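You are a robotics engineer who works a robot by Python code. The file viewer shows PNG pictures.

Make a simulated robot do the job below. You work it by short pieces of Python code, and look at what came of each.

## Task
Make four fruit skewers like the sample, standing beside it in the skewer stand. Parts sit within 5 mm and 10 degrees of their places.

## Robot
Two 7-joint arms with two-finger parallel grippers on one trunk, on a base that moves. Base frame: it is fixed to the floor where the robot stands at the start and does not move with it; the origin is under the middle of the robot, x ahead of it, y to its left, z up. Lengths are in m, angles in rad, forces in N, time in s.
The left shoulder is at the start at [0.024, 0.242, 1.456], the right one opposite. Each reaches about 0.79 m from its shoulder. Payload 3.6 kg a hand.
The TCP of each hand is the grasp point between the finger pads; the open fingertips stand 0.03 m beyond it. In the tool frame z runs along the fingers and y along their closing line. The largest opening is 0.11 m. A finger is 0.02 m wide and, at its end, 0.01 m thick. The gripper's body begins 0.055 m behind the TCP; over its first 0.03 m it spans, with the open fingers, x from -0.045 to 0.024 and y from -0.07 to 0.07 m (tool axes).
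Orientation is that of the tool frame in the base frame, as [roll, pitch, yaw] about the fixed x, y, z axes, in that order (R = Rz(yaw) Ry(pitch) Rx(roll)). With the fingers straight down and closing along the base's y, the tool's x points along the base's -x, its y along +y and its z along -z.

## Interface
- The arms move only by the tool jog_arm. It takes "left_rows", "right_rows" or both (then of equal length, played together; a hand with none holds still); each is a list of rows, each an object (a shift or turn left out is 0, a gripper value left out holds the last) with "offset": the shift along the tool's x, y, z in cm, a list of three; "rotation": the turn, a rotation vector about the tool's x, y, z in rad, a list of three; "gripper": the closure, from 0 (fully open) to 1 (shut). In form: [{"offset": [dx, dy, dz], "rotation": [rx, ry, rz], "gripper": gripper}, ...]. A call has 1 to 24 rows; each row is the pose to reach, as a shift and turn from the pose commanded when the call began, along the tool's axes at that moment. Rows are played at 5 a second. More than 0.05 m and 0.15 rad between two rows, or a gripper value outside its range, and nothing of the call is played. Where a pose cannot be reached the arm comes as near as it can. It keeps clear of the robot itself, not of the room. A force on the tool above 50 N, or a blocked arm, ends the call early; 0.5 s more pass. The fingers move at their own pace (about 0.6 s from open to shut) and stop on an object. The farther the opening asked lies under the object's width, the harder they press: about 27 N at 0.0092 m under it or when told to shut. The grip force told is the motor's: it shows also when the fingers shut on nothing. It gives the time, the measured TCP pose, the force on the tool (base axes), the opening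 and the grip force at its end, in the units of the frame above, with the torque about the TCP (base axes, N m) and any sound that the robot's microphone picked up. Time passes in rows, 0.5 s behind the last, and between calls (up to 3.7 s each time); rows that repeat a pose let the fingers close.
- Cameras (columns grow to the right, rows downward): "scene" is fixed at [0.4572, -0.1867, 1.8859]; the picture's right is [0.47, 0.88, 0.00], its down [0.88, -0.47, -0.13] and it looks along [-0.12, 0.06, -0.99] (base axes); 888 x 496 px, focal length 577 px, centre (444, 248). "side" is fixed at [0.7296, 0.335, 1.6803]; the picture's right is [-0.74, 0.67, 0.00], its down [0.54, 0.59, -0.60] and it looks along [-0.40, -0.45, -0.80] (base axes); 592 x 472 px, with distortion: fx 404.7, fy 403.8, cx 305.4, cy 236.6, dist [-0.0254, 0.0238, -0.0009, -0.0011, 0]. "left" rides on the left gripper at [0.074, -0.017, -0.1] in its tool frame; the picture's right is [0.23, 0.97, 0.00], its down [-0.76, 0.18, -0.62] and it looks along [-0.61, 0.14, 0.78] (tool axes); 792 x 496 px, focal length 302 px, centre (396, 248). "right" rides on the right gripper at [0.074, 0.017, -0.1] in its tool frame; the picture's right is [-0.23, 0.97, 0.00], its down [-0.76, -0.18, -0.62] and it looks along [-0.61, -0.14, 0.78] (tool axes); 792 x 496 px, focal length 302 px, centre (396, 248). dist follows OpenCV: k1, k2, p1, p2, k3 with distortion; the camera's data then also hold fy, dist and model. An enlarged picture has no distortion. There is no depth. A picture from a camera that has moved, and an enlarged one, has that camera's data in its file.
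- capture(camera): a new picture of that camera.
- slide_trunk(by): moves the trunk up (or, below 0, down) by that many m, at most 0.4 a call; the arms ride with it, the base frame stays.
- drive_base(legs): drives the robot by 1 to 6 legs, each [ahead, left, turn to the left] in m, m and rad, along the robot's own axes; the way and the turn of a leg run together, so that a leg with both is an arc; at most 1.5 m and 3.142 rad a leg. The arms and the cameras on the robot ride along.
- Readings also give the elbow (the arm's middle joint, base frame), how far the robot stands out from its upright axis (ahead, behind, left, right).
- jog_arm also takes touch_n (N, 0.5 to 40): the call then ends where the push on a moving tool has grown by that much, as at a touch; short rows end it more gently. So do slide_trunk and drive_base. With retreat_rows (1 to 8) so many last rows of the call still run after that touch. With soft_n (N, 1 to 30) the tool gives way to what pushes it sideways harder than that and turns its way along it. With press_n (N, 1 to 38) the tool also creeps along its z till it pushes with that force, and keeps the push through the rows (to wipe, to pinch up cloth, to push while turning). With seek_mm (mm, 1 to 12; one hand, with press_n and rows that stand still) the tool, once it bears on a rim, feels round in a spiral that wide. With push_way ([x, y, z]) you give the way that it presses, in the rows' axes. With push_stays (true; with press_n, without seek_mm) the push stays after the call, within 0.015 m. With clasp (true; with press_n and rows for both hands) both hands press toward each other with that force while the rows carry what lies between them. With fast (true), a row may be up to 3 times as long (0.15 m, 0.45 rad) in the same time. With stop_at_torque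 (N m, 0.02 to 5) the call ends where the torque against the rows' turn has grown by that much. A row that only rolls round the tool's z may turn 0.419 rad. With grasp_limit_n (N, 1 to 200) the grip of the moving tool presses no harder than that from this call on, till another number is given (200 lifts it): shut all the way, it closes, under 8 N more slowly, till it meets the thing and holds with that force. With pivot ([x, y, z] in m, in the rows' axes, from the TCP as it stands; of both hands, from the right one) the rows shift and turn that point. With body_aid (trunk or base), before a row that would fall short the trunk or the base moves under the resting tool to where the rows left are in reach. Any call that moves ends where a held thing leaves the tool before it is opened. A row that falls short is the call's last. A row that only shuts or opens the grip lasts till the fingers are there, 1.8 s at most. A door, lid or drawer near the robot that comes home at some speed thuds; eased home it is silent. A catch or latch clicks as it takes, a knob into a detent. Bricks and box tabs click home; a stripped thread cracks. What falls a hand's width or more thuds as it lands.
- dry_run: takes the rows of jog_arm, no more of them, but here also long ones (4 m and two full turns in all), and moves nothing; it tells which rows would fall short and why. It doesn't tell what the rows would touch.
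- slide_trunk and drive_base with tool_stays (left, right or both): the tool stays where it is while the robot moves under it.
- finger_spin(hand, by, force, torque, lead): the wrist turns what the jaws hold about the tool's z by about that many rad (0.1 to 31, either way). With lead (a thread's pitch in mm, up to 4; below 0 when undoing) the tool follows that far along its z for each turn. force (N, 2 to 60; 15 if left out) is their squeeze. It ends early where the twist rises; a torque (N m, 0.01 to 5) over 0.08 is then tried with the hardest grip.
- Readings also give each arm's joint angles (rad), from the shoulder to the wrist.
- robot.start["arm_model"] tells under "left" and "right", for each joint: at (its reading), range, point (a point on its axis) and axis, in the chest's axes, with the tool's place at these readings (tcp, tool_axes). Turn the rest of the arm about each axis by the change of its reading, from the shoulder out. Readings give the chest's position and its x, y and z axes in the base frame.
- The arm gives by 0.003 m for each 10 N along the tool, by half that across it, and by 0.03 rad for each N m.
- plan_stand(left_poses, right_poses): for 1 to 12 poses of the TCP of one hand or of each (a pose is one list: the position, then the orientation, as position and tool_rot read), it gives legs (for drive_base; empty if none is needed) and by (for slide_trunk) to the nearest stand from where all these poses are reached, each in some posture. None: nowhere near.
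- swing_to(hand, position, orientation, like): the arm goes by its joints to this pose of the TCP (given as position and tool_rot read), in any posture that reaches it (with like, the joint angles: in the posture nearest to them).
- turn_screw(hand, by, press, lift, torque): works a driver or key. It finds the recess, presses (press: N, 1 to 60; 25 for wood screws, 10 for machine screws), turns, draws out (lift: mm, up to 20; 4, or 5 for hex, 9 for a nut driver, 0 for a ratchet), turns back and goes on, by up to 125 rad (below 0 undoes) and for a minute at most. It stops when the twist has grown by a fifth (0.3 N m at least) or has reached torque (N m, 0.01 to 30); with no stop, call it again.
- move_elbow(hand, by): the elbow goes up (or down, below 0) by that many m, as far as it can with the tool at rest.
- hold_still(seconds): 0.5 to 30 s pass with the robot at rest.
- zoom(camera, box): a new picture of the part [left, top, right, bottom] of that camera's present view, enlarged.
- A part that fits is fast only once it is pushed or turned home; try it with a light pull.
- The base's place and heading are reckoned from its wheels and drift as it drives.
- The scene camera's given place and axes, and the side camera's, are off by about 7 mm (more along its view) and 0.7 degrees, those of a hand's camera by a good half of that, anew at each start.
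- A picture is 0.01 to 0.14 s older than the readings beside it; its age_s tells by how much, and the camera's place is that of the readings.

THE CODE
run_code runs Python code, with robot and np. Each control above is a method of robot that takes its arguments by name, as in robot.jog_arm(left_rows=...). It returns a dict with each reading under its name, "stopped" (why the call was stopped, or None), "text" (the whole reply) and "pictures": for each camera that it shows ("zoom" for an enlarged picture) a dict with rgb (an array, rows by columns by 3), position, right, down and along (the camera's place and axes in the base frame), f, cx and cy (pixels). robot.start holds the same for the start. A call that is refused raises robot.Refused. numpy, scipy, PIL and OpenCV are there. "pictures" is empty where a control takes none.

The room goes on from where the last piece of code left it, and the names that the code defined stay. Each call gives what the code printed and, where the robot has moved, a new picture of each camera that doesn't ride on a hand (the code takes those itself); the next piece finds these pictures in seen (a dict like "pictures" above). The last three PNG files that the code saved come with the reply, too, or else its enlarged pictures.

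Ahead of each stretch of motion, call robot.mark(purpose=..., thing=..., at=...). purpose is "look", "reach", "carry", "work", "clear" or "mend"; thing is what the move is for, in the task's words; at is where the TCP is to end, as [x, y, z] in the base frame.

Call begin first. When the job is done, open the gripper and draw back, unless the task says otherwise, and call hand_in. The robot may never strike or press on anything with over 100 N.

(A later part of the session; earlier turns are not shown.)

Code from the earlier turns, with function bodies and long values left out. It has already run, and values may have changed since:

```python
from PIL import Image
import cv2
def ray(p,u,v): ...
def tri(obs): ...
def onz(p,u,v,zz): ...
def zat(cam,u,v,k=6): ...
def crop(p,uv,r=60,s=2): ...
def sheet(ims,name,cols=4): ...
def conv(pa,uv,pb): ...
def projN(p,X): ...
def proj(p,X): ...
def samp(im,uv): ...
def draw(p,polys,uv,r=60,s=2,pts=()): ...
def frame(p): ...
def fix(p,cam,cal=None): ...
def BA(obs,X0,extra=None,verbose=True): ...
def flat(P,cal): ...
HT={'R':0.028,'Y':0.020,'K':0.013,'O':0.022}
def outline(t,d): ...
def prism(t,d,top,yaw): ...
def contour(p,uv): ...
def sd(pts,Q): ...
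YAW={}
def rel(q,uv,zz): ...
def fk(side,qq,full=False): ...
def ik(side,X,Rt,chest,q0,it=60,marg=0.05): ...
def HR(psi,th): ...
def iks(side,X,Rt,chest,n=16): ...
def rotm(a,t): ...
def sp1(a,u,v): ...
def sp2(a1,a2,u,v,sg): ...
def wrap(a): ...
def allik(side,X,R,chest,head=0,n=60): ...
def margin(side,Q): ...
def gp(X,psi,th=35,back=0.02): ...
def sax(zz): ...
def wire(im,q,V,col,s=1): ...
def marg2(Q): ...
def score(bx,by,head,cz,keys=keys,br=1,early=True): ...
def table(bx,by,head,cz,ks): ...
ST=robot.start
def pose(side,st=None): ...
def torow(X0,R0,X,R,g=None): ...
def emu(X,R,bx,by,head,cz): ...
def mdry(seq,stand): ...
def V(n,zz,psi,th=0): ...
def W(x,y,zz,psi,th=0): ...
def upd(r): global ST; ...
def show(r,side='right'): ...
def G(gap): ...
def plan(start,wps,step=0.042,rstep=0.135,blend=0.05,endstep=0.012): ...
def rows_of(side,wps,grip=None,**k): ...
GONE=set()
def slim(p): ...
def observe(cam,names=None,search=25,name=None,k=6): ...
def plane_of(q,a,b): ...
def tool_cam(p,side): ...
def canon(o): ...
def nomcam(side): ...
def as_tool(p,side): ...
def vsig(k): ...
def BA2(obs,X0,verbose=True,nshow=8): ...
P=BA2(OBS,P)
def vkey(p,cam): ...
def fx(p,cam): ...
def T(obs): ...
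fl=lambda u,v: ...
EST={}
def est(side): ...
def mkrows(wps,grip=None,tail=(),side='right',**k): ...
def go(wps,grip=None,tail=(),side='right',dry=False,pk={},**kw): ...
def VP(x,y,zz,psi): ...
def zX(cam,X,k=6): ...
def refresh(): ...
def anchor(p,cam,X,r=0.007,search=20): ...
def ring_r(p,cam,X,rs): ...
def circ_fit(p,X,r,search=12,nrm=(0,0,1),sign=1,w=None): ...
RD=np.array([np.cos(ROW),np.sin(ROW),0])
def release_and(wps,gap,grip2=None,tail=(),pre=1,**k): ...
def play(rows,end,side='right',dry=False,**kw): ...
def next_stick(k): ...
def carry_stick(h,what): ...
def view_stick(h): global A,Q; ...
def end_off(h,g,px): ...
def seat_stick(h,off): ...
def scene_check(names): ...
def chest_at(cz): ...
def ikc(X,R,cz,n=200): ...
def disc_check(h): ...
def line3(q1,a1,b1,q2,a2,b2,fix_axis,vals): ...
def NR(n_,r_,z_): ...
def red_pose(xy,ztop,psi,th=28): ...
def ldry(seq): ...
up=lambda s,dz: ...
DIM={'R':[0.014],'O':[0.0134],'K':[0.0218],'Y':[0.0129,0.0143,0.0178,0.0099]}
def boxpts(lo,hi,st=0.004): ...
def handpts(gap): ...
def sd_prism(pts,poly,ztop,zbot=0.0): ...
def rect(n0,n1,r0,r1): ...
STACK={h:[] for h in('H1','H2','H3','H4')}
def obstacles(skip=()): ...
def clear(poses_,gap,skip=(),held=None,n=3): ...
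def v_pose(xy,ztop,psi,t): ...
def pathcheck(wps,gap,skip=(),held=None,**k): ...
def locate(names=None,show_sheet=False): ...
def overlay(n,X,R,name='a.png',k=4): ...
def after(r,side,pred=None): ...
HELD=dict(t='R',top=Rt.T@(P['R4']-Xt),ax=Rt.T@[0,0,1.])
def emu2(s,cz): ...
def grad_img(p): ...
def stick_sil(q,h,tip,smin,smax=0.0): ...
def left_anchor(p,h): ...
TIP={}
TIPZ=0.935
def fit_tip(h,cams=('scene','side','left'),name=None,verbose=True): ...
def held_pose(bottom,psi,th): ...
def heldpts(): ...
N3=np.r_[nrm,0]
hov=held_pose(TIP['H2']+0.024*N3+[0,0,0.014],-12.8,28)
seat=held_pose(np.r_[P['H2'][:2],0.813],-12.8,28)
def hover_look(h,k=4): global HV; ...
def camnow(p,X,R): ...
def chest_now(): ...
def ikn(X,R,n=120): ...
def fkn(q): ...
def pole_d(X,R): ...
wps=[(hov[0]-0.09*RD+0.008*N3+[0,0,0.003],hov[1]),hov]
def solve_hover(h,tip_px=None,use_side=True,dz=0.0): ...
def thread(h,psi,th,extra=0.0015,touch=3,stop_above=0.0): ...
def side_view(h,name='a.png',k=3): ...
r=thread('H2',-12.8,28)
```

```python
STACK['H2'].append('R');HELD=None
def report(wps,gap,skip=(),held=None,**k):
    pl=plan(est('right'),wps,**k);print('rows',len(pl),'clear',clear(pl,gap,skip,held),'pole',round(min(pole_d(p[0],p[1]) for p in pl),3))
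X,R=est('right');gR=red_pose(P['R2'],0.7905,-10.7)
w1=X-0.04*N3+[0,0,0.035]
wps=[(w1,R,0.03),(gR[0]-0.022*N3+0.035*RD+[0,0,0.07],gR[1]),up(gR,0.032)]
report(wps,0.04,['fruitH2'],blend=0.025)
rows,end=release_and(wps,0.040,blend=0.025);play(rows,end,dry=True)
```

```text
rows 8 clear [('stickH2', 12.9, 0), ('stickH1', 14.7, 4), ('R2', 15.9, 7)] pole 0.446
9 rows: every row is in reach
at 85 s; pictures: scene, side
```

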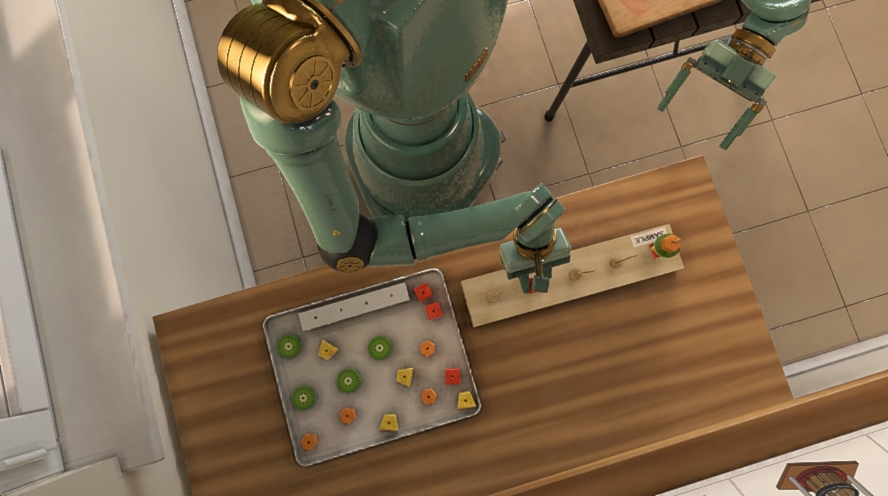

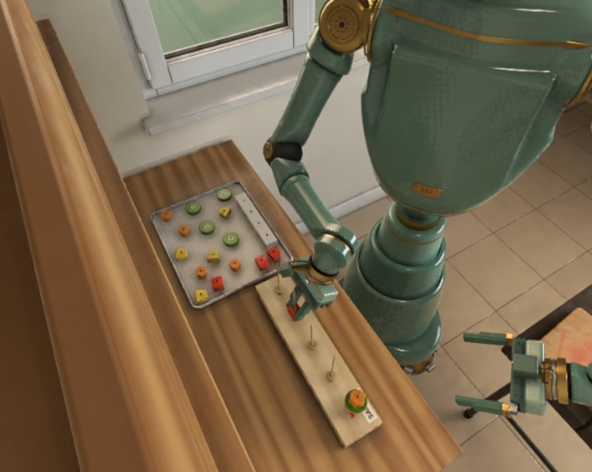

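```python
def let_go(wps,gap,what,**k):
    robot.mark(purpose='clear',thing=what,at=list(map(float,wps[-1][0])))
    rows,end=release_and(wps,gap,**k);return play(rows,end)
def reach(wps,gap,what,at,**k):
    robot.mark(purpose='reach',thing=what,at=list(map(float,at)));return go(wps,grip=G(gap),pk=k)
let_go([(w1,R,0.03)],0.040,'red piece on the skewer',endstep=0.016)
reach(wps[1:],0.038,'next red piece',gR[0],blend=0.025)
refresh();Xt,Rt=locate();overlay('R2',Xt,Rt,'b.png');side_view('H2',k=4)
```

```text
t 86.8 stop: None X [0.4124 0.0126 0.89  ] psi -12.57 zax [ 0.4594 -0.098  -0.8828] F [-0.2, 0.0, 0.4] gap 0.0401 grip 0.0 q [0.321, 0.354, -0.829, 1.878, 0.696, -2.162, -0.93] elb [0.2446, -0.2428, 1.0258] chest 1.312
t 88.6 stop: None X [ 0.4029 -0.1843  0.8359] psi -10.47 zax [ 0.4608 -0.0864 -0.8833] F [0.4, -0.5, 0.1] gap 0.0377 grip 0.0 q [0.017, 0.963, -0.813, 2.033, 0.52, -1.506, -1.038] elb [0.2372, -0.4218, 1.1154] chest 1.312
["right joints allow a turn about the tool's z of: [3.316, -2.269]"]
seen {'H1': 0.08, 'K1': 0.13, 'O1': 0.08, 'R1': 0.07, 'R2': 0.07} true-est mm [ 1.1 -0.2 -0.5] mrad [-0.7 -0.2  1.7]
at 89 s; pictures: scene, side, b.png, a.png
```

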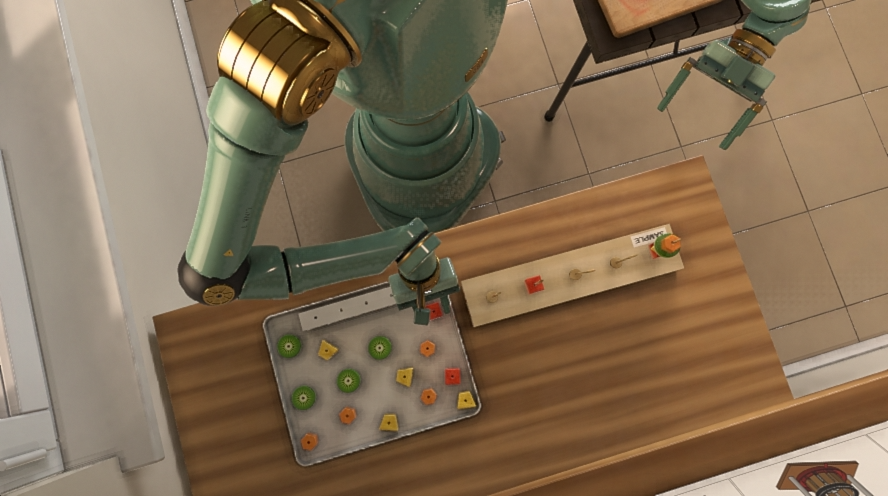

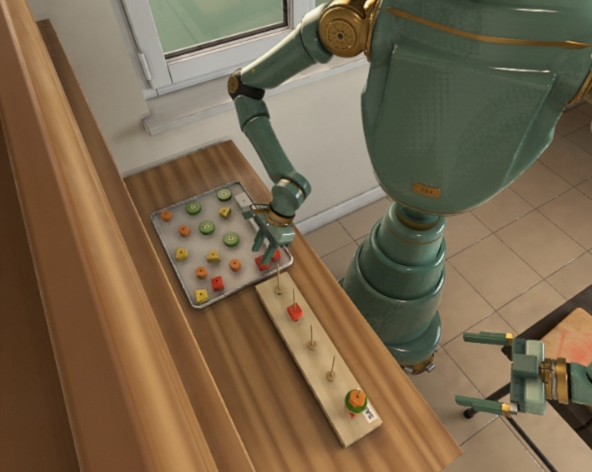

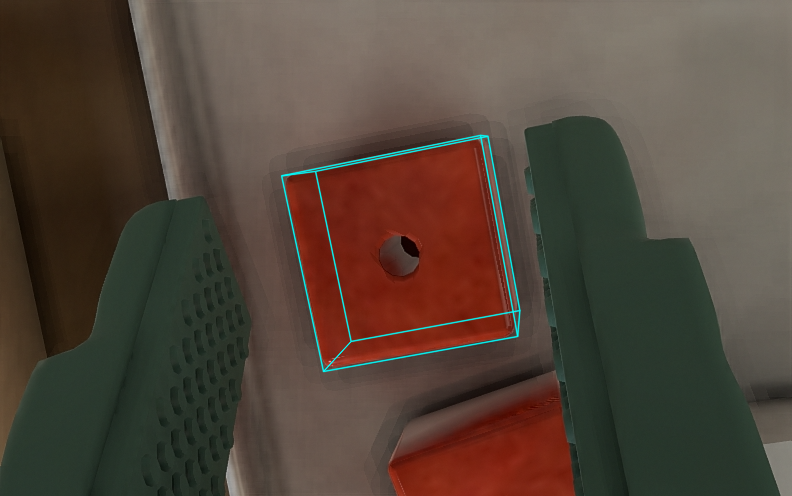

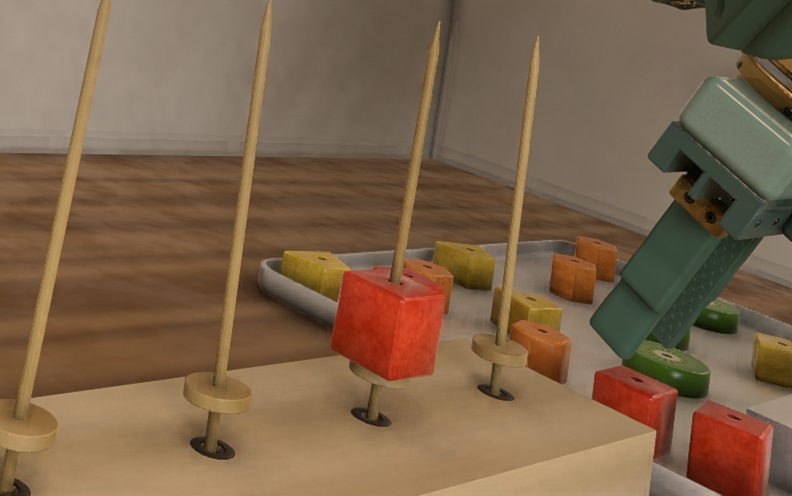

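```python
def grasp(n,gpose,gap,width,touch=None):
    global HELD
    EST['right']=(Xt,Rt);print('clear',clear([gpose],gap,[n]))
    kw=dict(touch_n=touch) if touch else {}
    r=go([(gpose[0]+[0,0,0.014],gpose[1]),gpose],grip=G(gap),tail=[1.0,1.0],pk=dict(step=0.016,blend=0.005,endstep=0.008),grasp_limit_n=10,**kw)
    assert not r['stopped'] and abs(ST['right_finger_gap']-width)<0.002,'grasp is off'
    X,R=est('right');top=R.T@(P[n]-X);top[1]={'Y':top[1]}.get(n[0],0.0)
    HELD=dict(t=n[0],top=top,ax=R.T@[0,0,1.],dir=R.T@[np.cos(YAW[n]),np.sin(YAW[n]),0]);GONE.add(n)
def carry(wps,what,h,psi,th,skip=('floor',),minclear=7,**k):
    pl=plan(est('right'),wps,**k);c=clear(pl[1:],ST['right_finger_gap'],skip,heldpts());pd=min(pole_d(p[0],p[1]) for p in pl);print('rows',len(pl),'clear',c,'pole',round(pd,3))
    assert c[0][1]>minclear and pd>0.30,'path too tight'
    zs=0.8118+sum(HT[t] for t in STACK[h]);st=held_pose(np.r_[P[h][:2],zs],psi,th)
    rows,end=mkrows(wps,**k);X0,R0=est('right')
    if len(rows)<24:
        t=robot.dry_run(right_rows=rows+[torow(X0,R0,*st)])['text'];assert t=='every row is in reach',t
    robot.mark(purpose='carry',thing=what,at=list(map(float,st[0])));return play(rows,end)
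fit_tip('H3');fit_tip('H4')
grasp('R2',gR,0.036,0.0272)
X,R=est('right');hov=held_pose(TIP['H3']-0.022*N3+[0,0,0.014],-12.8,28)
wps=[(X+[0,0,0.05],R,0.03),(np.r_[NR(0.425,-0.045,0.985)],HR(-12,28)),(hov[0]-0.06*RD+[0,0,0.003],hov[1]),hov]
r=carry(wps,'red piece onto the skewer','H3',-12.8,28,blend=0.04)
```

```text
H3 tip-socket mm [7.9 2.5] [0.97 0.96 0.62]
H4 tip-socket mm [ 0.7 -0.4] [0.99 0.88 0.7 ]
clear [('rimL', 4.2, 0), ('R1', 7.8, 0), ('floor', 10.8, 0)]
t 91.1 stop: None X [ 0.4006 -0.1833  0.8028] psi -10.53 zax [ 0.4648 -0.0843 -0.8814] F [-0.1, 0.1, 0.2] gap 0.0274 grip 7.9 q [0.019, 0.909, -0.852, 1.922, 0.431, -1.415, -1.054] elb [0.2284, -0.409, 1.1003] chest 1.312
["right joints allow a turn about the tool's z of: [3.316, -2.793]"]
rows 12 clear [('stickH1', 11.5, 5), ('stickH3', 14.0, 10), ('stickH2', 15.6, 7)] pole 0.406
t 94.1 stop: None X [0.4527 0.093  0.9907] psi -12.88 zax [ 0.4584 -0.1027 -0.8828] F [-0.9, 0.6, -0.1] gap 0.0274 grip 8.1 q [0.689, 0.202, -0.895, 1.751, 1.159, -2.564, -0.632] elb [0.319, -0.1578, 1.0693] chest 1.312
at 94 s; pictures: scene, side, 515_zoom.png, 516_zoom.png, 517_zoom.png
```

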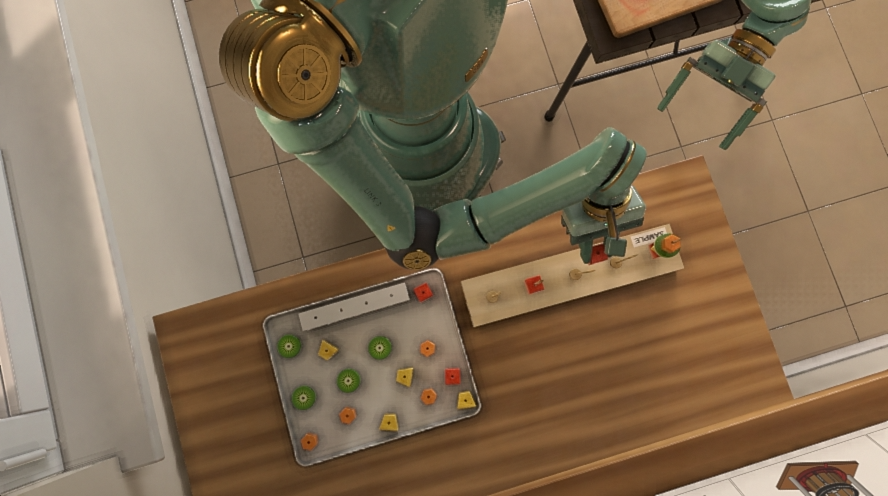

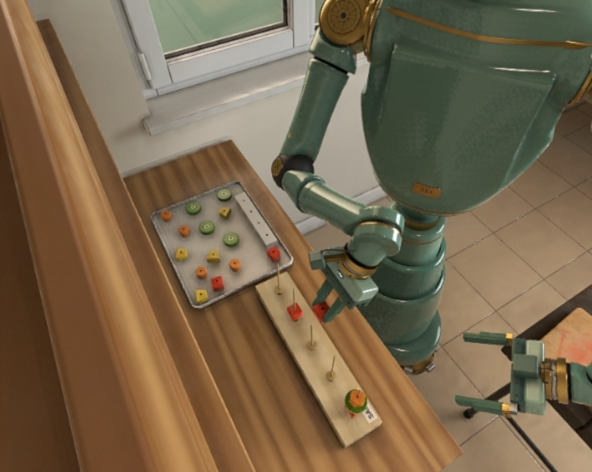

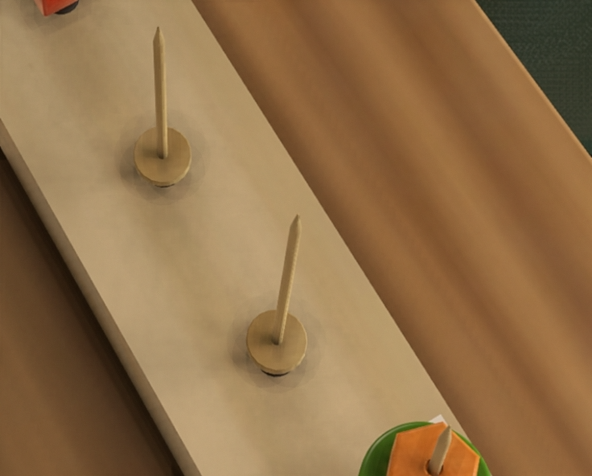

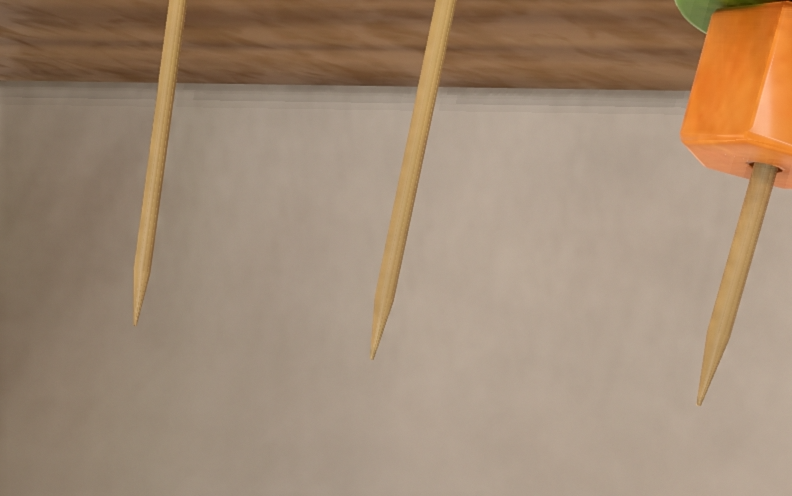

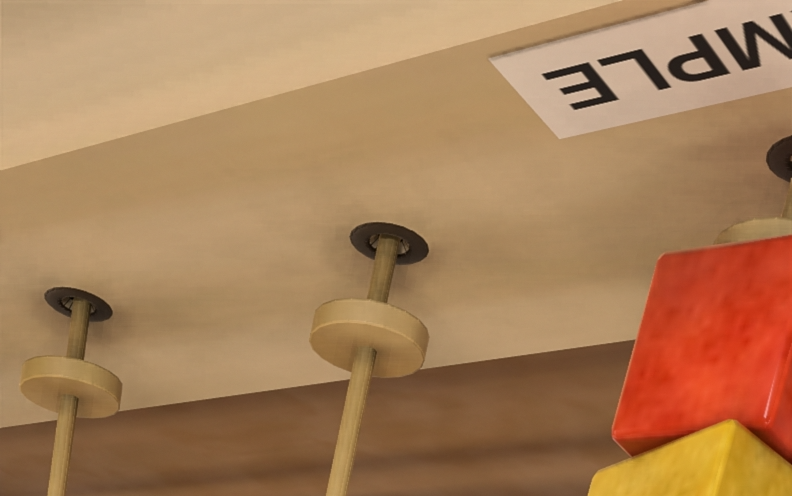

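```python
def hole_fit(q,X,nrm_=(0,0,1),search=14,r=0.00285):
    """rim by colour change, for a hole whose wall may be lighter or darker than the top"""
    nrm_=np.array(nrm_,float);a=np.cross(nrm_,[1,0.01,0]);a/=np.linalg.norm(a);b=np.cross(nrm_,a);t=np.linspace(0,2*np.pi,48,endpoint=False)
    c0=proj(q,X);E=projN(q,X+r*(np.outer(np.cos(t),a)+np.outer(np.sin(t),b)))-c0;N=E/np.linalg.norm(E,axis=1)[:,None];g=grad_img(q);c=c0.copy()
    for st,n,w in((1.0,search,2.0),(0.25,1.5,1.3)):
        gx=np.arange(-n,n+1e-6,st);C=c+np.stack(np.meshgrid(gx,gx),-1).reshape(-1,2);Pp=C[:,None]+E[None]
        s=np.sqrt(np.linalg.norm(samp(g,Pp+w*N)-samp(g,Pp-w*N),axis=2)).mean(1);c=C[s.argmax()]
    return c,s.max(),E
def hover_look(h):
    global HV
    refresh();X,R=est('right');top=X+R@HELD['top'];HV={}
    p=zX('right',top,4);q=camnow(p,X,R);c,s,E=hole_fit(q,top,search=20);o,d=ray(q,*c);ax=R@HELD['ax'];top2=o+d*((top-o)@ax)/(d@ax)
    print('hole in hand moved mm',(R.T@(top2-top)*1000).round(2),'score',round(s,2));HV['top']=R.T@(top2-X)
    ims=[draw(p,[c+E],c,75,2)]
    pt=zX('right',TIP[h],6);qt=camnow(pt,X,R);HV['qt']=qt;u=proj(qt,TIP[h]);HV['ut']=u;U1,U2,N=stick_sil(qt,h,TIP[h],0.03);ims.append(draw(pt,[U1,U2],u,75,2,[u]))
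    ps=zX('side',top2);qs_=fx(ps,'side');c2,s2,E2=circ_fit(qs_,top2,0.0029,9);HV['qs']=qs_;HV['cs']=c2;ims.append(draw(ps,[c2+E2],proj(qs_,top2),75,2,[proj(qs_,top2)]))
    print('side hole off px',(c2-proj(qs_,top2)).round(1),round(s2,2),'-> mm at that height',((onz(qs_,*c2,top2[2])-top2)*1000).round(1))
    pl=zX('left',(top2+TIP[h])/2,6);ql=left_anchor(pl,h)[0];im=pl['rgb'].copy();HV['ql']=ql
    yaw=np.arctan2(*(R@HELD['dir'])[1::-1]);wire(im,ql,prism(HELD['t'],DIM[HELD['t']],top2,yaw),(0,255,255));cv2.drawMarker(im,tuple(np.round(proj(ql,TIP[h])).astype(int)),(0,255,255),cv2.MARKER_CROSS,7,1)
    im=cv2.resize(im[::-1,::-1][98:398,171:621],None,fx=2,fy=2,interpolation=cv2.INTER_CUBIC)
    Image.fromarray(np.concatenate([np.concatenate(ims,1),im])).save('s.png')
hover_look('H3')
```

```text
hole in hand moved mm [ 1.05 -0.36  0.56] score 0.88
side hole off px [ 4.8 -3.6] 0.68 -> mm at that height [-2.   0.1  0. ]
at 94 s; pictures: s.png
```

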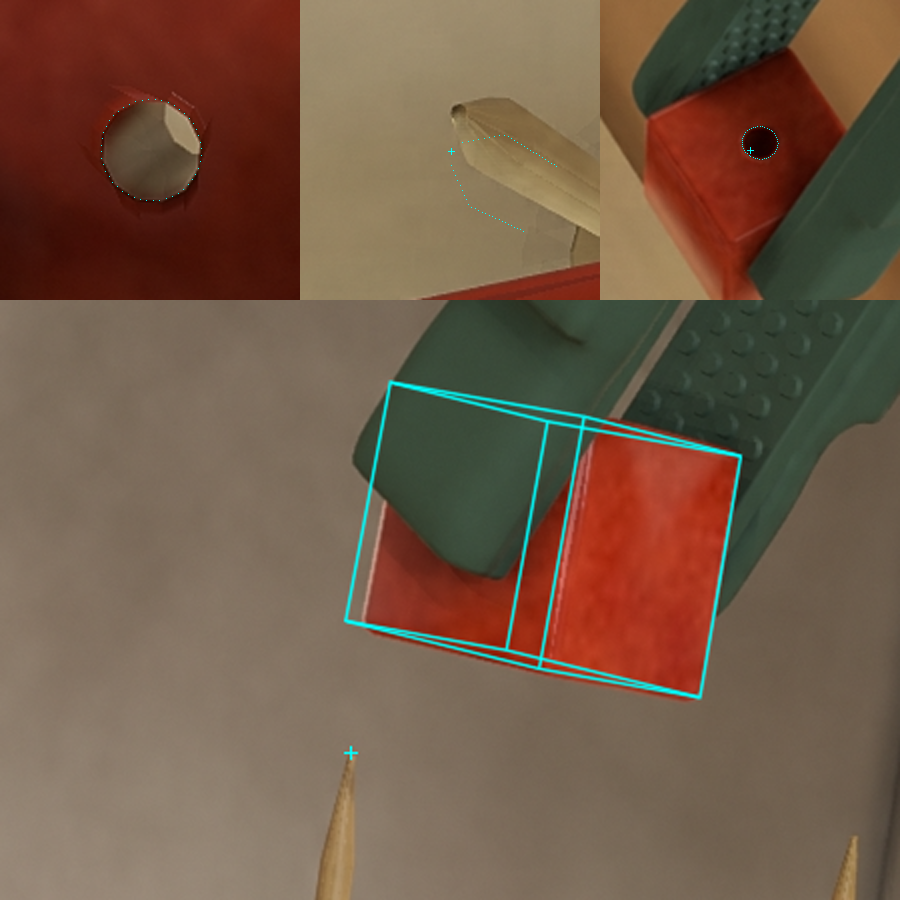

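```python
solve_hover('H3',(458,110),dz=-0.0003)
r=thread('H3',-12.8,28);side_view('H3',k=4)
```

```text
right says [-1.6  1.1  0. ]
hand correction mm [-1.71  0.74  0.14]
t 101.2 stop: None X [0.4706 0.0831 0.8538] psi -12.88 zax [ 0.4584 -0.1027 -0.8828] F [-0.8, 0.7, 1.8] gap 0.0274 grip 8.5 q [0.688, 0.262, -1.141, 1.393, 0.764, -1.838, -0.902] elb [0.3175, -0.1753, 1.0661] chest 1.312
bottom above seat by reading mm 0.1 rows 22
at 101 s; pictures: scene, side, a.png
```

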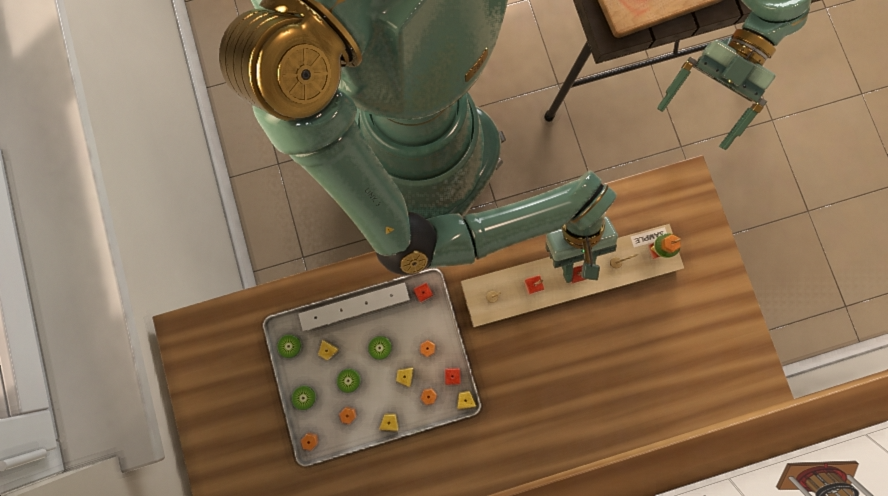

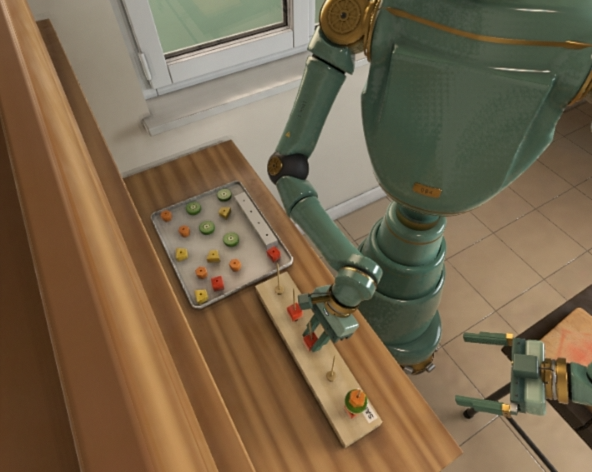

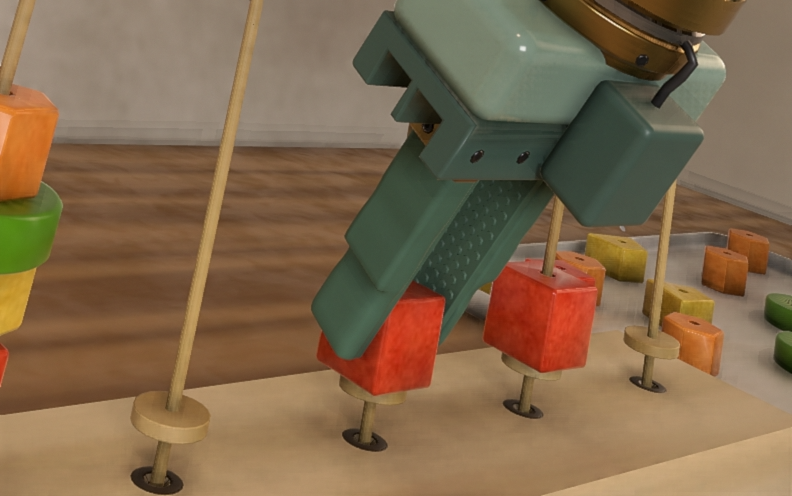

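```python
STACK['H3'].append('R');HELD=None
X,R=est('right');gR=red_pose(P['R3'],0.7905,-26.2)
w1=X-0.022*N3+[0,0,0.12]
wps=[(X-0.02*N3+[0,0,0.04],R,0.03),(w1,R),(NR(0.53,0.03,0.975),HR(-20,28)),(gR[0]+0.012*RD+[0,0,0.085],gR[1]),up(gR,0.032)]
report(wps,0.04,['fruitH3'],blend=0.03);c=clear(plan(est('right'),wps,blend=0.03),0.04,['fruitH3'])
assert c[0][1]>8
let_go(wps[:2],0.040,'red piece on the skewer',endstep=0.02,blend=0.02)
reach(wps[2:],0.036,'next red piece',gR[0],blend=0.04)
refresh();Xt,Rt=locate();overlay('R3',Xt,Rt,'b.png')
```

```text
rows 14 clear [('stickH2', 7.2, 4), ('stickH3', 9.9, 4), ('R3', 15.9, 13)] pole 0.465
Traceback (most recent call last):
  File "code81", line 6, in <module>
    assert c[0][1]>8
           ^^^^^^^^^
AssertionError
at 101 s; pictures: none, as the robot has not moved
```

```python
def check(start,wps,gap,skip=(),held=None,minclear=8,first=0,**k):
    pl=plan(start,wps,**k);c=clear(pl[first:],gap,skip,held);pd=min(pole_d(p[0],p[1]) for p in pl);print('rows',len(pl),'clear',c,'pole',round(pd,3));assert c[0][1]>minclear and pd>0.298,'too tight'
w1=X-0.018*N3+[0,0,0.128]
wA=[(X-0.016*N3+[0,0,0.04],R,0.03),(w1,R)];wB=[(NR(0.53,0.05,0.982),HR(-19,28)),(gR[0]+0.012*RD+[0,0,0.085],gR[1]),up(gR,0.032)]
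check((X,R),wA,0.04,['fruitH3'],endstep=0.02,blend=0.02);check((w1,R),wB,0.04,blend=0.04)
let_go(wA,0.040,'red piece on the skewer',endstep=0.02,blend=0.02)
reach(wB,0.036,'next red piece',gR[0],blend=0.04)
refresh();Xt,Rt=locate();overlay('R3',Xt,Rt,'b.png')
```

```text
rows 5 clear [('stickH3', 13.0, 0), ('stickH2', 18.9, 0), ('stickH4', 19.5, 0)] pole 0.625
rows 11 clear [('stickH3', 15.3, 1), ('R3', 15.9, 10), ('stickH2', 16.7, 1)] pole 0.465
t 103.1 stop: None X [0.4534 0.0873 0.9811] psi -12.86 zax [ 0.4572 -0.0999 -0.8837] F [-0.2, 0.6, 0.1] gap 0.0406 grip 0.1 q [0.66, 0.215, -0.883, 1.756, 1.101, -2.513, -0.682] elb [0.3092, -0.1649, 1.0666] chest 1.312
t 105.7 stop: None X [ 0.5315 -0.2075  0.837 ] psi -26.46 zax [ 0.4192 -0.21   -0.8833] F [-0.2, -0.3, -0.3] gap 0.0359 grip 0.0 q [0.295, 0.867, -0.737, 1.641, 0.749, -1.489, -1.127] elb [0.2797, -0.382, 1.1036] chest 1.312
["right joints allow a turn about the tool's z of: [4.014, -2.094]"]
seen {'K1': 0.03, 'K2': 0.04, 'O2': 0.08, 'R3': 0.09, 'Y2': 0.15, 'Y4': 0.04} true-est mm [ 2.  -0.1  0.3] mrad [ 1.1  1.  -0.4]
at 106 s; pictures: scene, side, b.png
```

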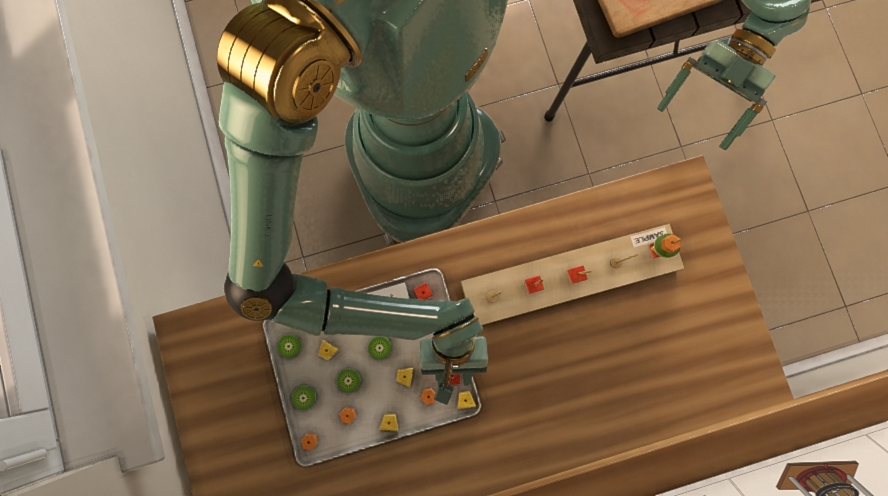

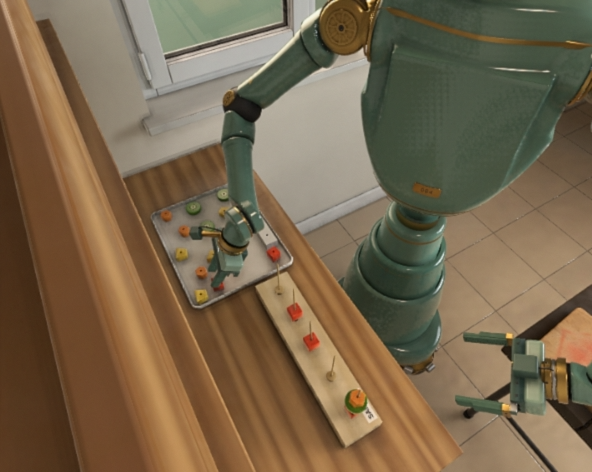

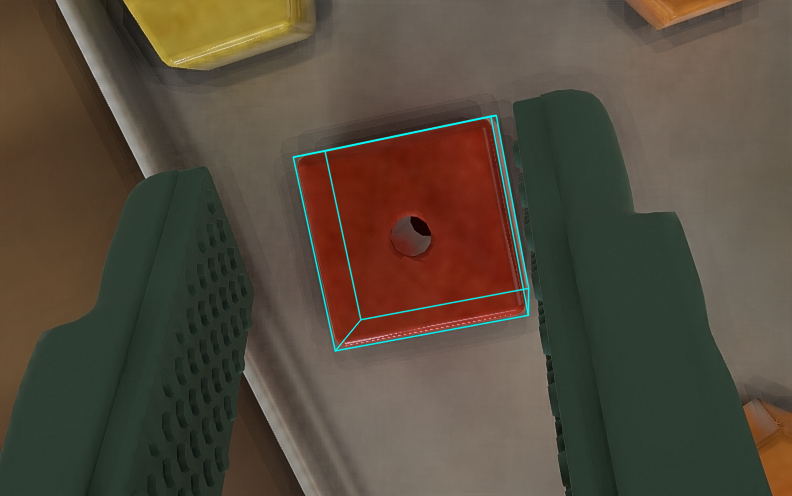

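```python
fit_tip('H4')
grasp('R3',up(gR,0.001),0.034,0.0272)
X,R=est('right');hov=held_pose(TIP['H4']+0.024*N3+[0,0,0.014],-12.8,28)
wps=[(X+[0,0,0.05],R,0.03),(NR(0.535,-0.01,0.975),HR(-20,28)),(hov[0]-0.09*RD+0.02*N3+[0,0,0.003],HR(-14,28)),hov]
r=carry(wps,'red piece onto the skewer','H4',-12.8,28,blend=0.05)
```

```text
H4 tip-socket mm [ 0.7 -0.4] [0.99 0.87 0.68]
clear [('rimL', 3.3, 0), ('floor', 11.8, 0), ('O2', 16.4, 0)]
t 108.1 stop: None X [ 0.5278 -0.2076  0.8059] psi -26.2 zax [ 0.4238 -0.2107 -0.8809] F [0.3, -0.5, 1.6] gap 0.0273 grip 7.7 q [0.291, 0.817, -0.771, 1.543, 0.667, -1.401, -1.143] elb [0.2756, -0.3693, 1.093] chest 1.312
["right joints allow a turn about the tool's z of: [4.014, -2.094]"]
rows 13 clear [('stickH4', 14.0, 11), ('stickH3', 25.1, 8), ('Y4', 31.8, 0)] pole 0.459
t 111.2 stop: None X [0.5101 0.1585 0.992 ] psi -12.61 zax [ 0.4602 -0.1067 -0.8814] F [0.6, 0.8, -0.3] gap 0.0273 grip 8.0 q [0.925, 0.063, -0.972, 1.304, 1.009, -2.204, -0.888] elb [0.3435, -0.0961, 1.1181] chest 1.312
at 111 s; pictures: scene, side, 560_zoom.png, 561_zoom.png, 562_zoom.png
```

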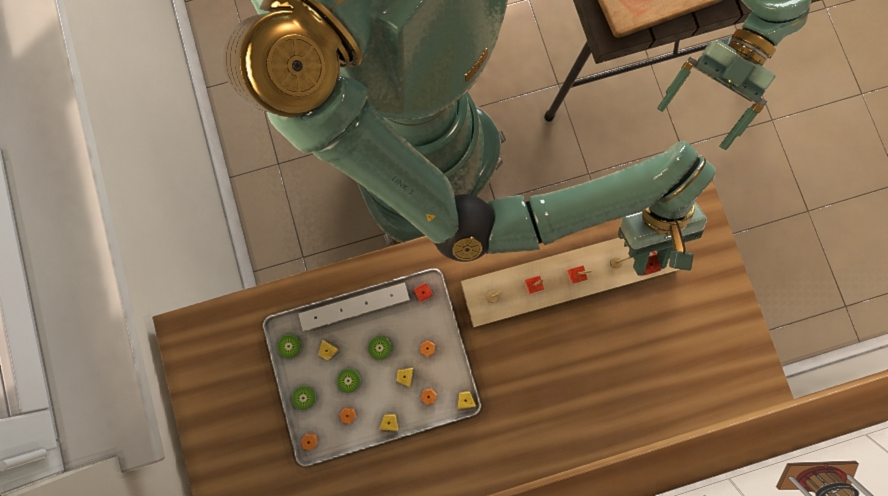

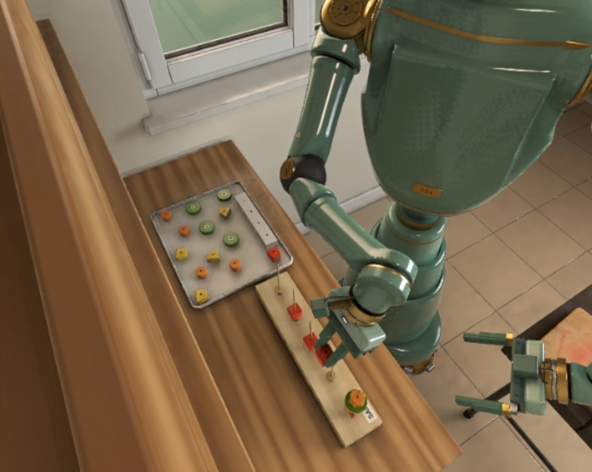

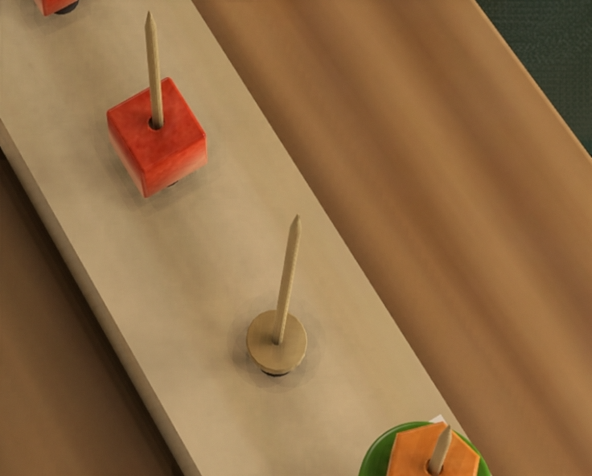

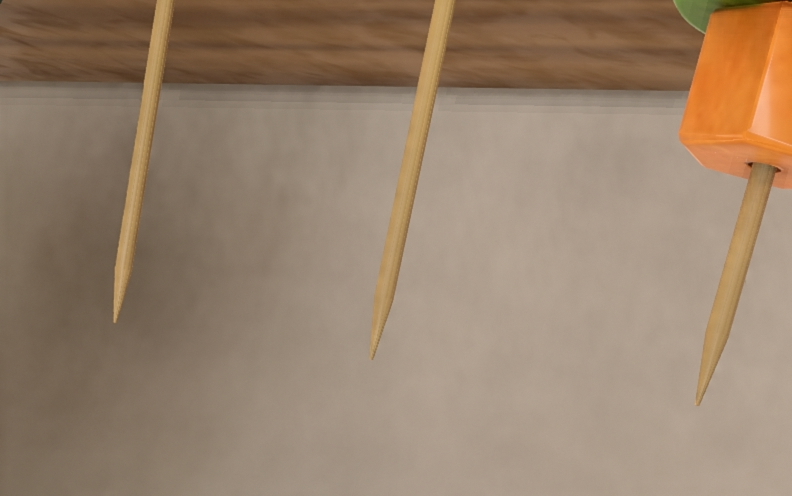

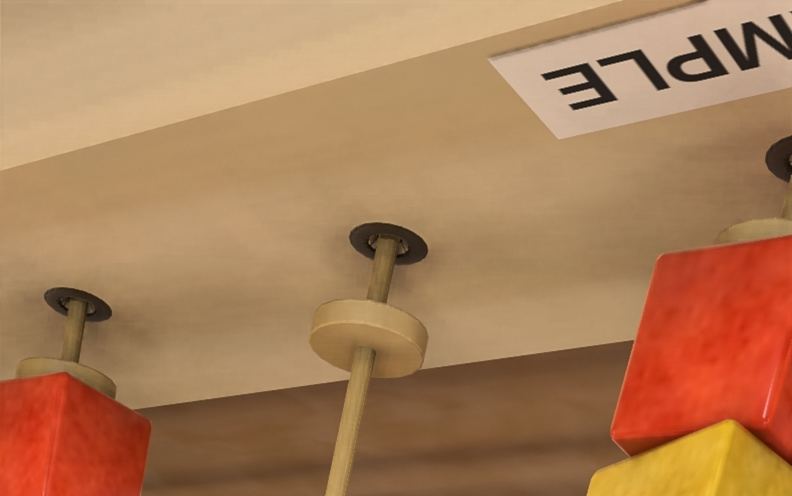

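```python
hover_look('H4')
```

```text
hole in hand moved mm [ 0.32 -0.07  0.17] score 0.84
side hole off px [ 2.4 -0.6] 0.6 -> mm at that height [-0.7  0.4  0. ]
at 111 s; pictures: s.png
```

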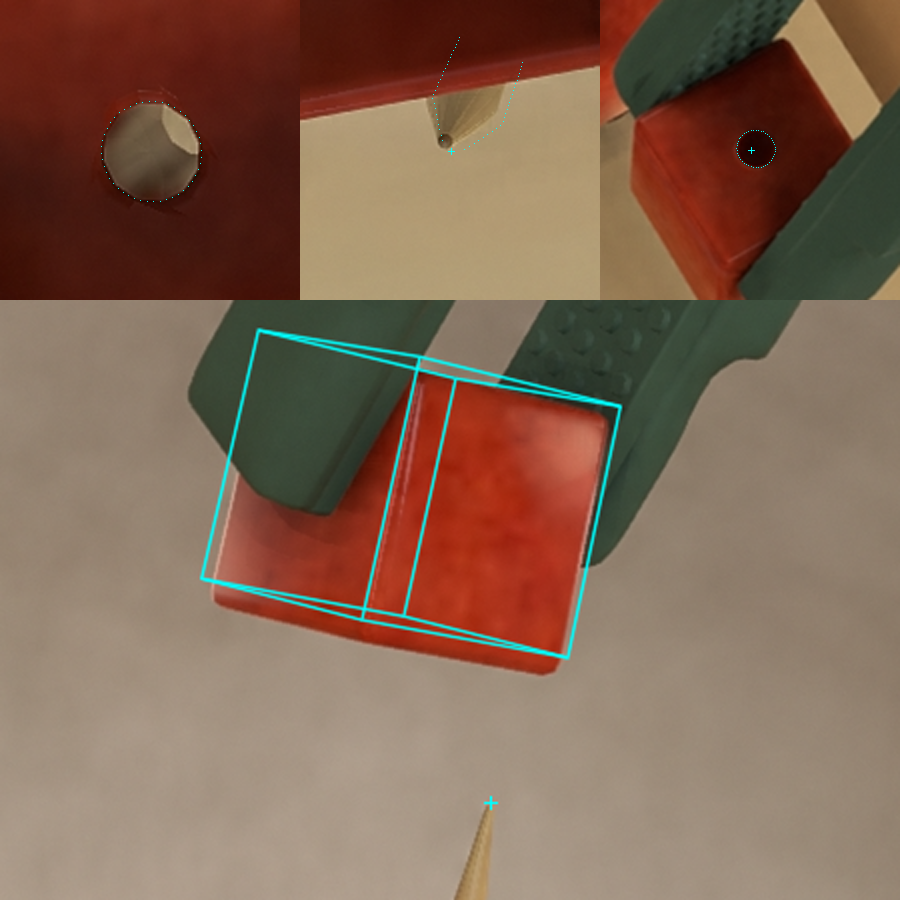

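```python
solve_hover('H4',(445,141),dz=-0.0014)
r=thread('H4',-12.8,28);side_view('H4',k=4)
```

```text
right says [-0.6 -0.1  0. ]
hand correction mm [-0.88  0.11 -1.32]
t 118.9 stop: stopped in row 22 (right hand): the force on the tool changed by as much as was asked; the commanded pose now lies on the row's line, as far along as the tool got X [0.4881 0.1661 0.8561] psi -12.56 zax [ 0.4625 -0.1002 -0.8809] F [-0.3, 0.2, 1.8] gap 0.0275 grip 8.2 q [0.846, -0.01, -1.19, 0.96, 0.735, -1.674, -0.991] elb [0.3133, -0.0819, 1.1011] chest 1.312
bottom above seat by reading mm 1.4 rows 22
at 119 s; pictures: scene, side, a.png
```

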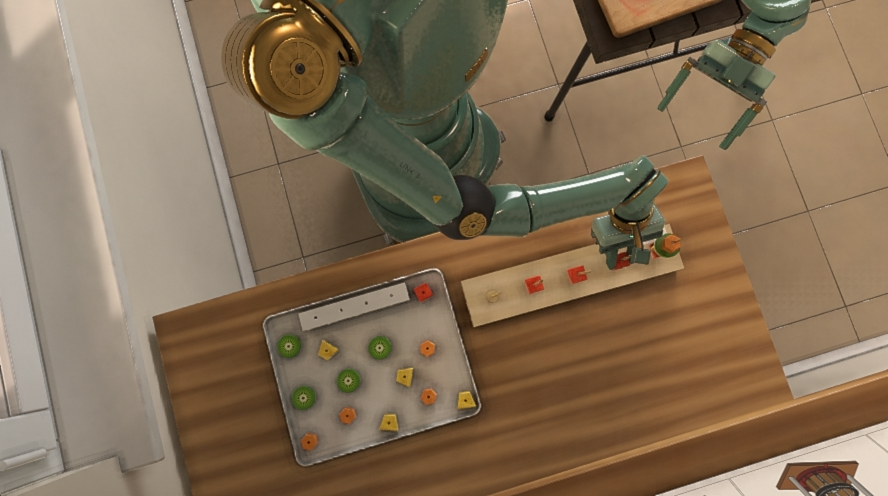

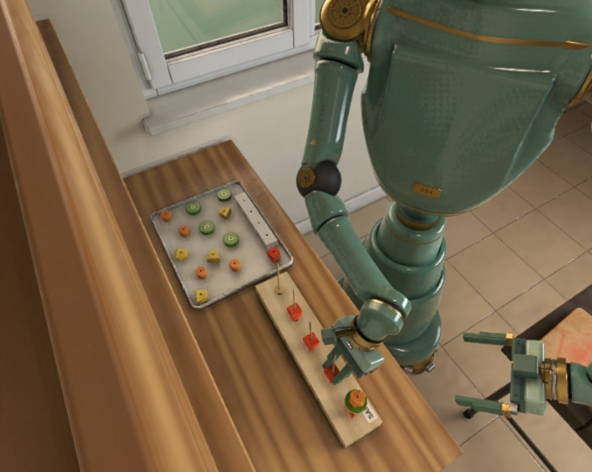

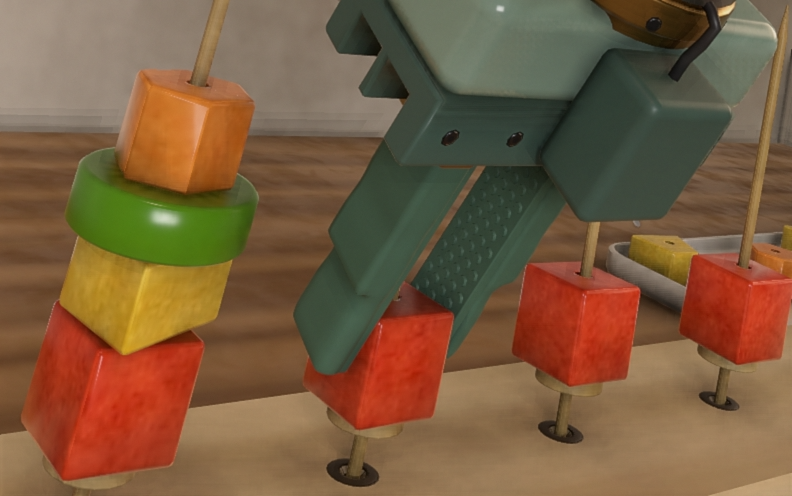

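```python
STACK['H4'].append('R');HELD=None
def red_pose2(xy,ztop,psi,th):
    R=HR(psi,th);t=np.radians(abs(th));zg=ztop-0.017+0.0095*np.sin(t)+0.007*np.cos(t)
    return np.r_[xy[:2],zg]-R@[-0.002,0,0.023],R
for th in(-38,-40,-42):
    g1=red_pose2(P['R1'],0.7905,-91,th);s1=red_pose2(P['H1'],0.840,-102.8,th)
    print(th,clear([g1],0.036,['R1'],n=4),clear([s1],0.036,n=4),round(pole_d(*g1),3),round(pole_d(*up(s1,0.135)),3))
th=-40;g1=red_pose2(P['R1'],0.7905,-91,th);s1=red_pose2(P['H1'],0.840,-102.8,th)
for nm,s in(('pre',up(g1,0.035)),('g',g1),('lift',up(g1,0.09)),('hi',up(s1,0.135)),('seat',s1)):
    Q_,E=ikn(*s,30);print(nm,round(pole_d(*s),3))
    for a,e in zip(Q_,E):
        if a[5]<0 and a[1]<1.6 and -1.4<a[2]<0.2:print('   ',a.round(2),e.round(2))
```

```text
-38 [('holder', 1.1, 0), ('rimN', 7.1, 0), ('floor', 9.5, 0), ('rimL', 27.3, 0)] [('stickH1', 5.0, 0), ('stand', 27.0, 0), ('fruitH2', 46.2, 0), ('floor', 59.0, 0)] 0.414 0.367
-40 [('holder', 0.4, 0), ('rimN', 7.0, 0), ('floor', 9.4, 0), ('rimL', 27.5, 0)] [('stickH1', 8.1, 0), ('stand', 26.9, 0), ('fruitH2', 46.2, 0), ('floor', 58.9, 0)] 0.416 0.365
-42 [('holder', -0.3, 0), ('rimN', 7.0, 0), ('floor', 9.3, 0), ('rimL', 27.7, 0)] [('stickH1', 11.1, 0), ('stand', 26.8, 0), ('fruitH2', 46.2, 0), ('holder', 56.1, 0)] 0.418 0.362
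pre 0.386
    [ 0.35  1.34 -1.33  1.75  2.53 -0.32 -1.77] [ 0.28 -0.46  1.22]
    [ 0.2   1.33 -1.15  1.75  2.41 -0.35 -1.66] [ 0.27 -0.46  1.21]
    [ 0.06  1.31 -0.97  1.75  2.3  -0.39 -1.56] [ 0.26 -0.47  1.21]
    [-0.08  1.28 -0.8   1.75  2.2  -0.44 -1.46] [ 0.25 -0.47  1.2 ]
    [-0.21  1.23 -0.62  1.75  2.1  -0.51 -1.37] [ 0.23 -0.47  1.19]
    [-0.32  1.16 -0.44  1.75  2.   -0.6  -1.29] [ 0.21 -0.47  1.18]
    [-0.41  1.06 -0.27  1.75  1.91 -0.74 -1.2 ] [ 0.19 -0.47  1.16]
    [-0.45  0.91 -0.09  1.75  1.83 -0.93 -1.13] [ 0.16 -0.46  1.13]
    [-0.45  0.72  0.09  1.75  1.76 -1.18 -1.07] [ 0.13 -0.43  1.09]
g 0.416
    [ 0.32  1.24 -1.33  1.61  2.65 -0.34 -1.91] [ 0.28 -0.45  1.19]
    [ 0.19  1.23 -1.15  1.61  2.49 -0.38 -1.77] [ 0.26 -0.45  1.18]
    [ 0.06  1.2  -0.97  1.61  2.34 -0.43 -1.65] [ 0.25 -0.45  1.18]
    [-0.07  1.16 -0.8   1.61  2.22 -0.49 -1.53] [ 0.24 -0.46  1.17]
    [-0.18  1.11 -0.62  1.61  2.1  -0.57 -1.44] [ 0.22 -0.46  1.16]
    [-0.28  1.03 -0.44  1.61  1.99 -0.68 -1.35] [ 0.2  -0.46  1.14]
    [-0.35  0.92 -0.27  1.61  1.89 -0.82 -1.27] [ 0.18 -0.45  1.12]
    [-0.38  0.78 -0.09  1.61  1.8  -1.   -1.21] [ 0.15 -0.43  1.1 ]
    [-0.38  0.61  0.09  1.61  1.73 -1.23 -1.17] [ 0.12 -0.41  1.07]
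lift 0.34
    [ 0.4   1.49 -1.33  1.93  2.38 -0.32 -1.55] [ 0.27 -0.47  1.26]
    [ 0.24  1.48 -1.15  1.93  2.33 -0.33 -1.51] [ 0.27 -0.48  1.26]
    [ 0.07  1.47 -0.97  1.93  2.29 -0.35 -1.46] [ 0.26 -0.48  1.26]
    [-0.09  1.46 -0.8   1.93  2.24 -0.37 -1.41] [ 0.26 -0.48  1.25]
    [-0.24  1.44 -0.62  1.93  2.18 -0.4  -1.36] [ 0.25 -0.48  1.25]
    [-0.39  1.4  -0.44  1.93  2.11 -0.45 -1.29] [ 0.24 -0.48  1.24]
    [-0.51  1.33 -0.27  1.93  2.02 -0.53 -1.2 ] [ 0.23 -0.49  1.23]
    [-0.59  1.2  -0.09  1.93  1.92 -0.69 -1.09] [ 0.2  -0.49  1.2 ]
    [-0.59  0.98  0.09  1.93  1.83 -0.98 -0.97] [ 0.15 -0.48  1.16]
hi 0.365
    [ 0.81  1.38 -1.33  2.12  1.4  -0.57 -0.04] [ 0.3  -0.45  1.25]
    [ 0.65  1.37 -1.15  2.12  1.41 -0.61 -0.06] [ 0.3  -0.45  1.24]
    [ 0.5   1.35 -0.97  2.12  1.43 -0.65 -0.07] [ 0.29 -0.45  1.23]
    [ 0.34  1.32 -0.8   2.12  1.44 -0.71 -0.08] [ 0.29 -0.46  1.22]
    [ 0.2   1.27 -0.62  2.12  1.46 -0.78 -0.09] [ 0.28 -0.46  1.21]
    [ 0.07  1.2  -0.44  2.12  1.48 -0.88 -0.11] [ 0.27 -0.45  1.19]
    [-0.04  1.08 -0.27  2.12  1.5  -1.03 -0.12] [ 0.25 -0.45  1.16]
    [-0.1   0.89 -0.09  2.12  1.52 -1.27 -0.14] [ 0.22 -0.43  1.11]
    [-0.1   0.62  0.09  2.12  1.55 -1.6  -0.15] [ 0.19 -0.38  1.06]
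seat 0.447
    [ 0.57  1.12 -1.33  1.75  1.35 -0.33 -0.34] [ 0.31 -0.41  1.17]
    [ 0.43  1.1  -1.15  1.75  1.38 -0.4  -0.38] [ 0.3  -0.42  1.16]
    [ 0.31  1.07 -0.97  1.75  1.4  -0.49 -0.42] [ 0.28 -0.42  1.15]
    [ 0.18  1.02 -0.8   1.75  1.41 -0.58 -0.45] [ 0.27 -0.42  1.13]
    [ 0.07  0.95 -0.62  1.75  1.41 -0.69 -0.48] [ 0.25 -0.42  1.12]
    [-0.02  0.85 -0.44  1.75  1.41 -0.83 -0.52] [ 0.22 -0.41  1.09]
    [-0.09  0.72 -0.27  1.75  1.4  -0.99 -0.55] [ 0.2  -0.39  1.07]
    [-0.12  0.55 -0.09  1.75  1.39 -1.19 -0.59] [ 0.17 -0.36  1.04]
    [-0.12  0.36  0.09  1.75  1.36 -1.41 -0.64] [ 0.14 -0.32  1.02]
at 119 s; pictures: none, as the robot has not moved
```

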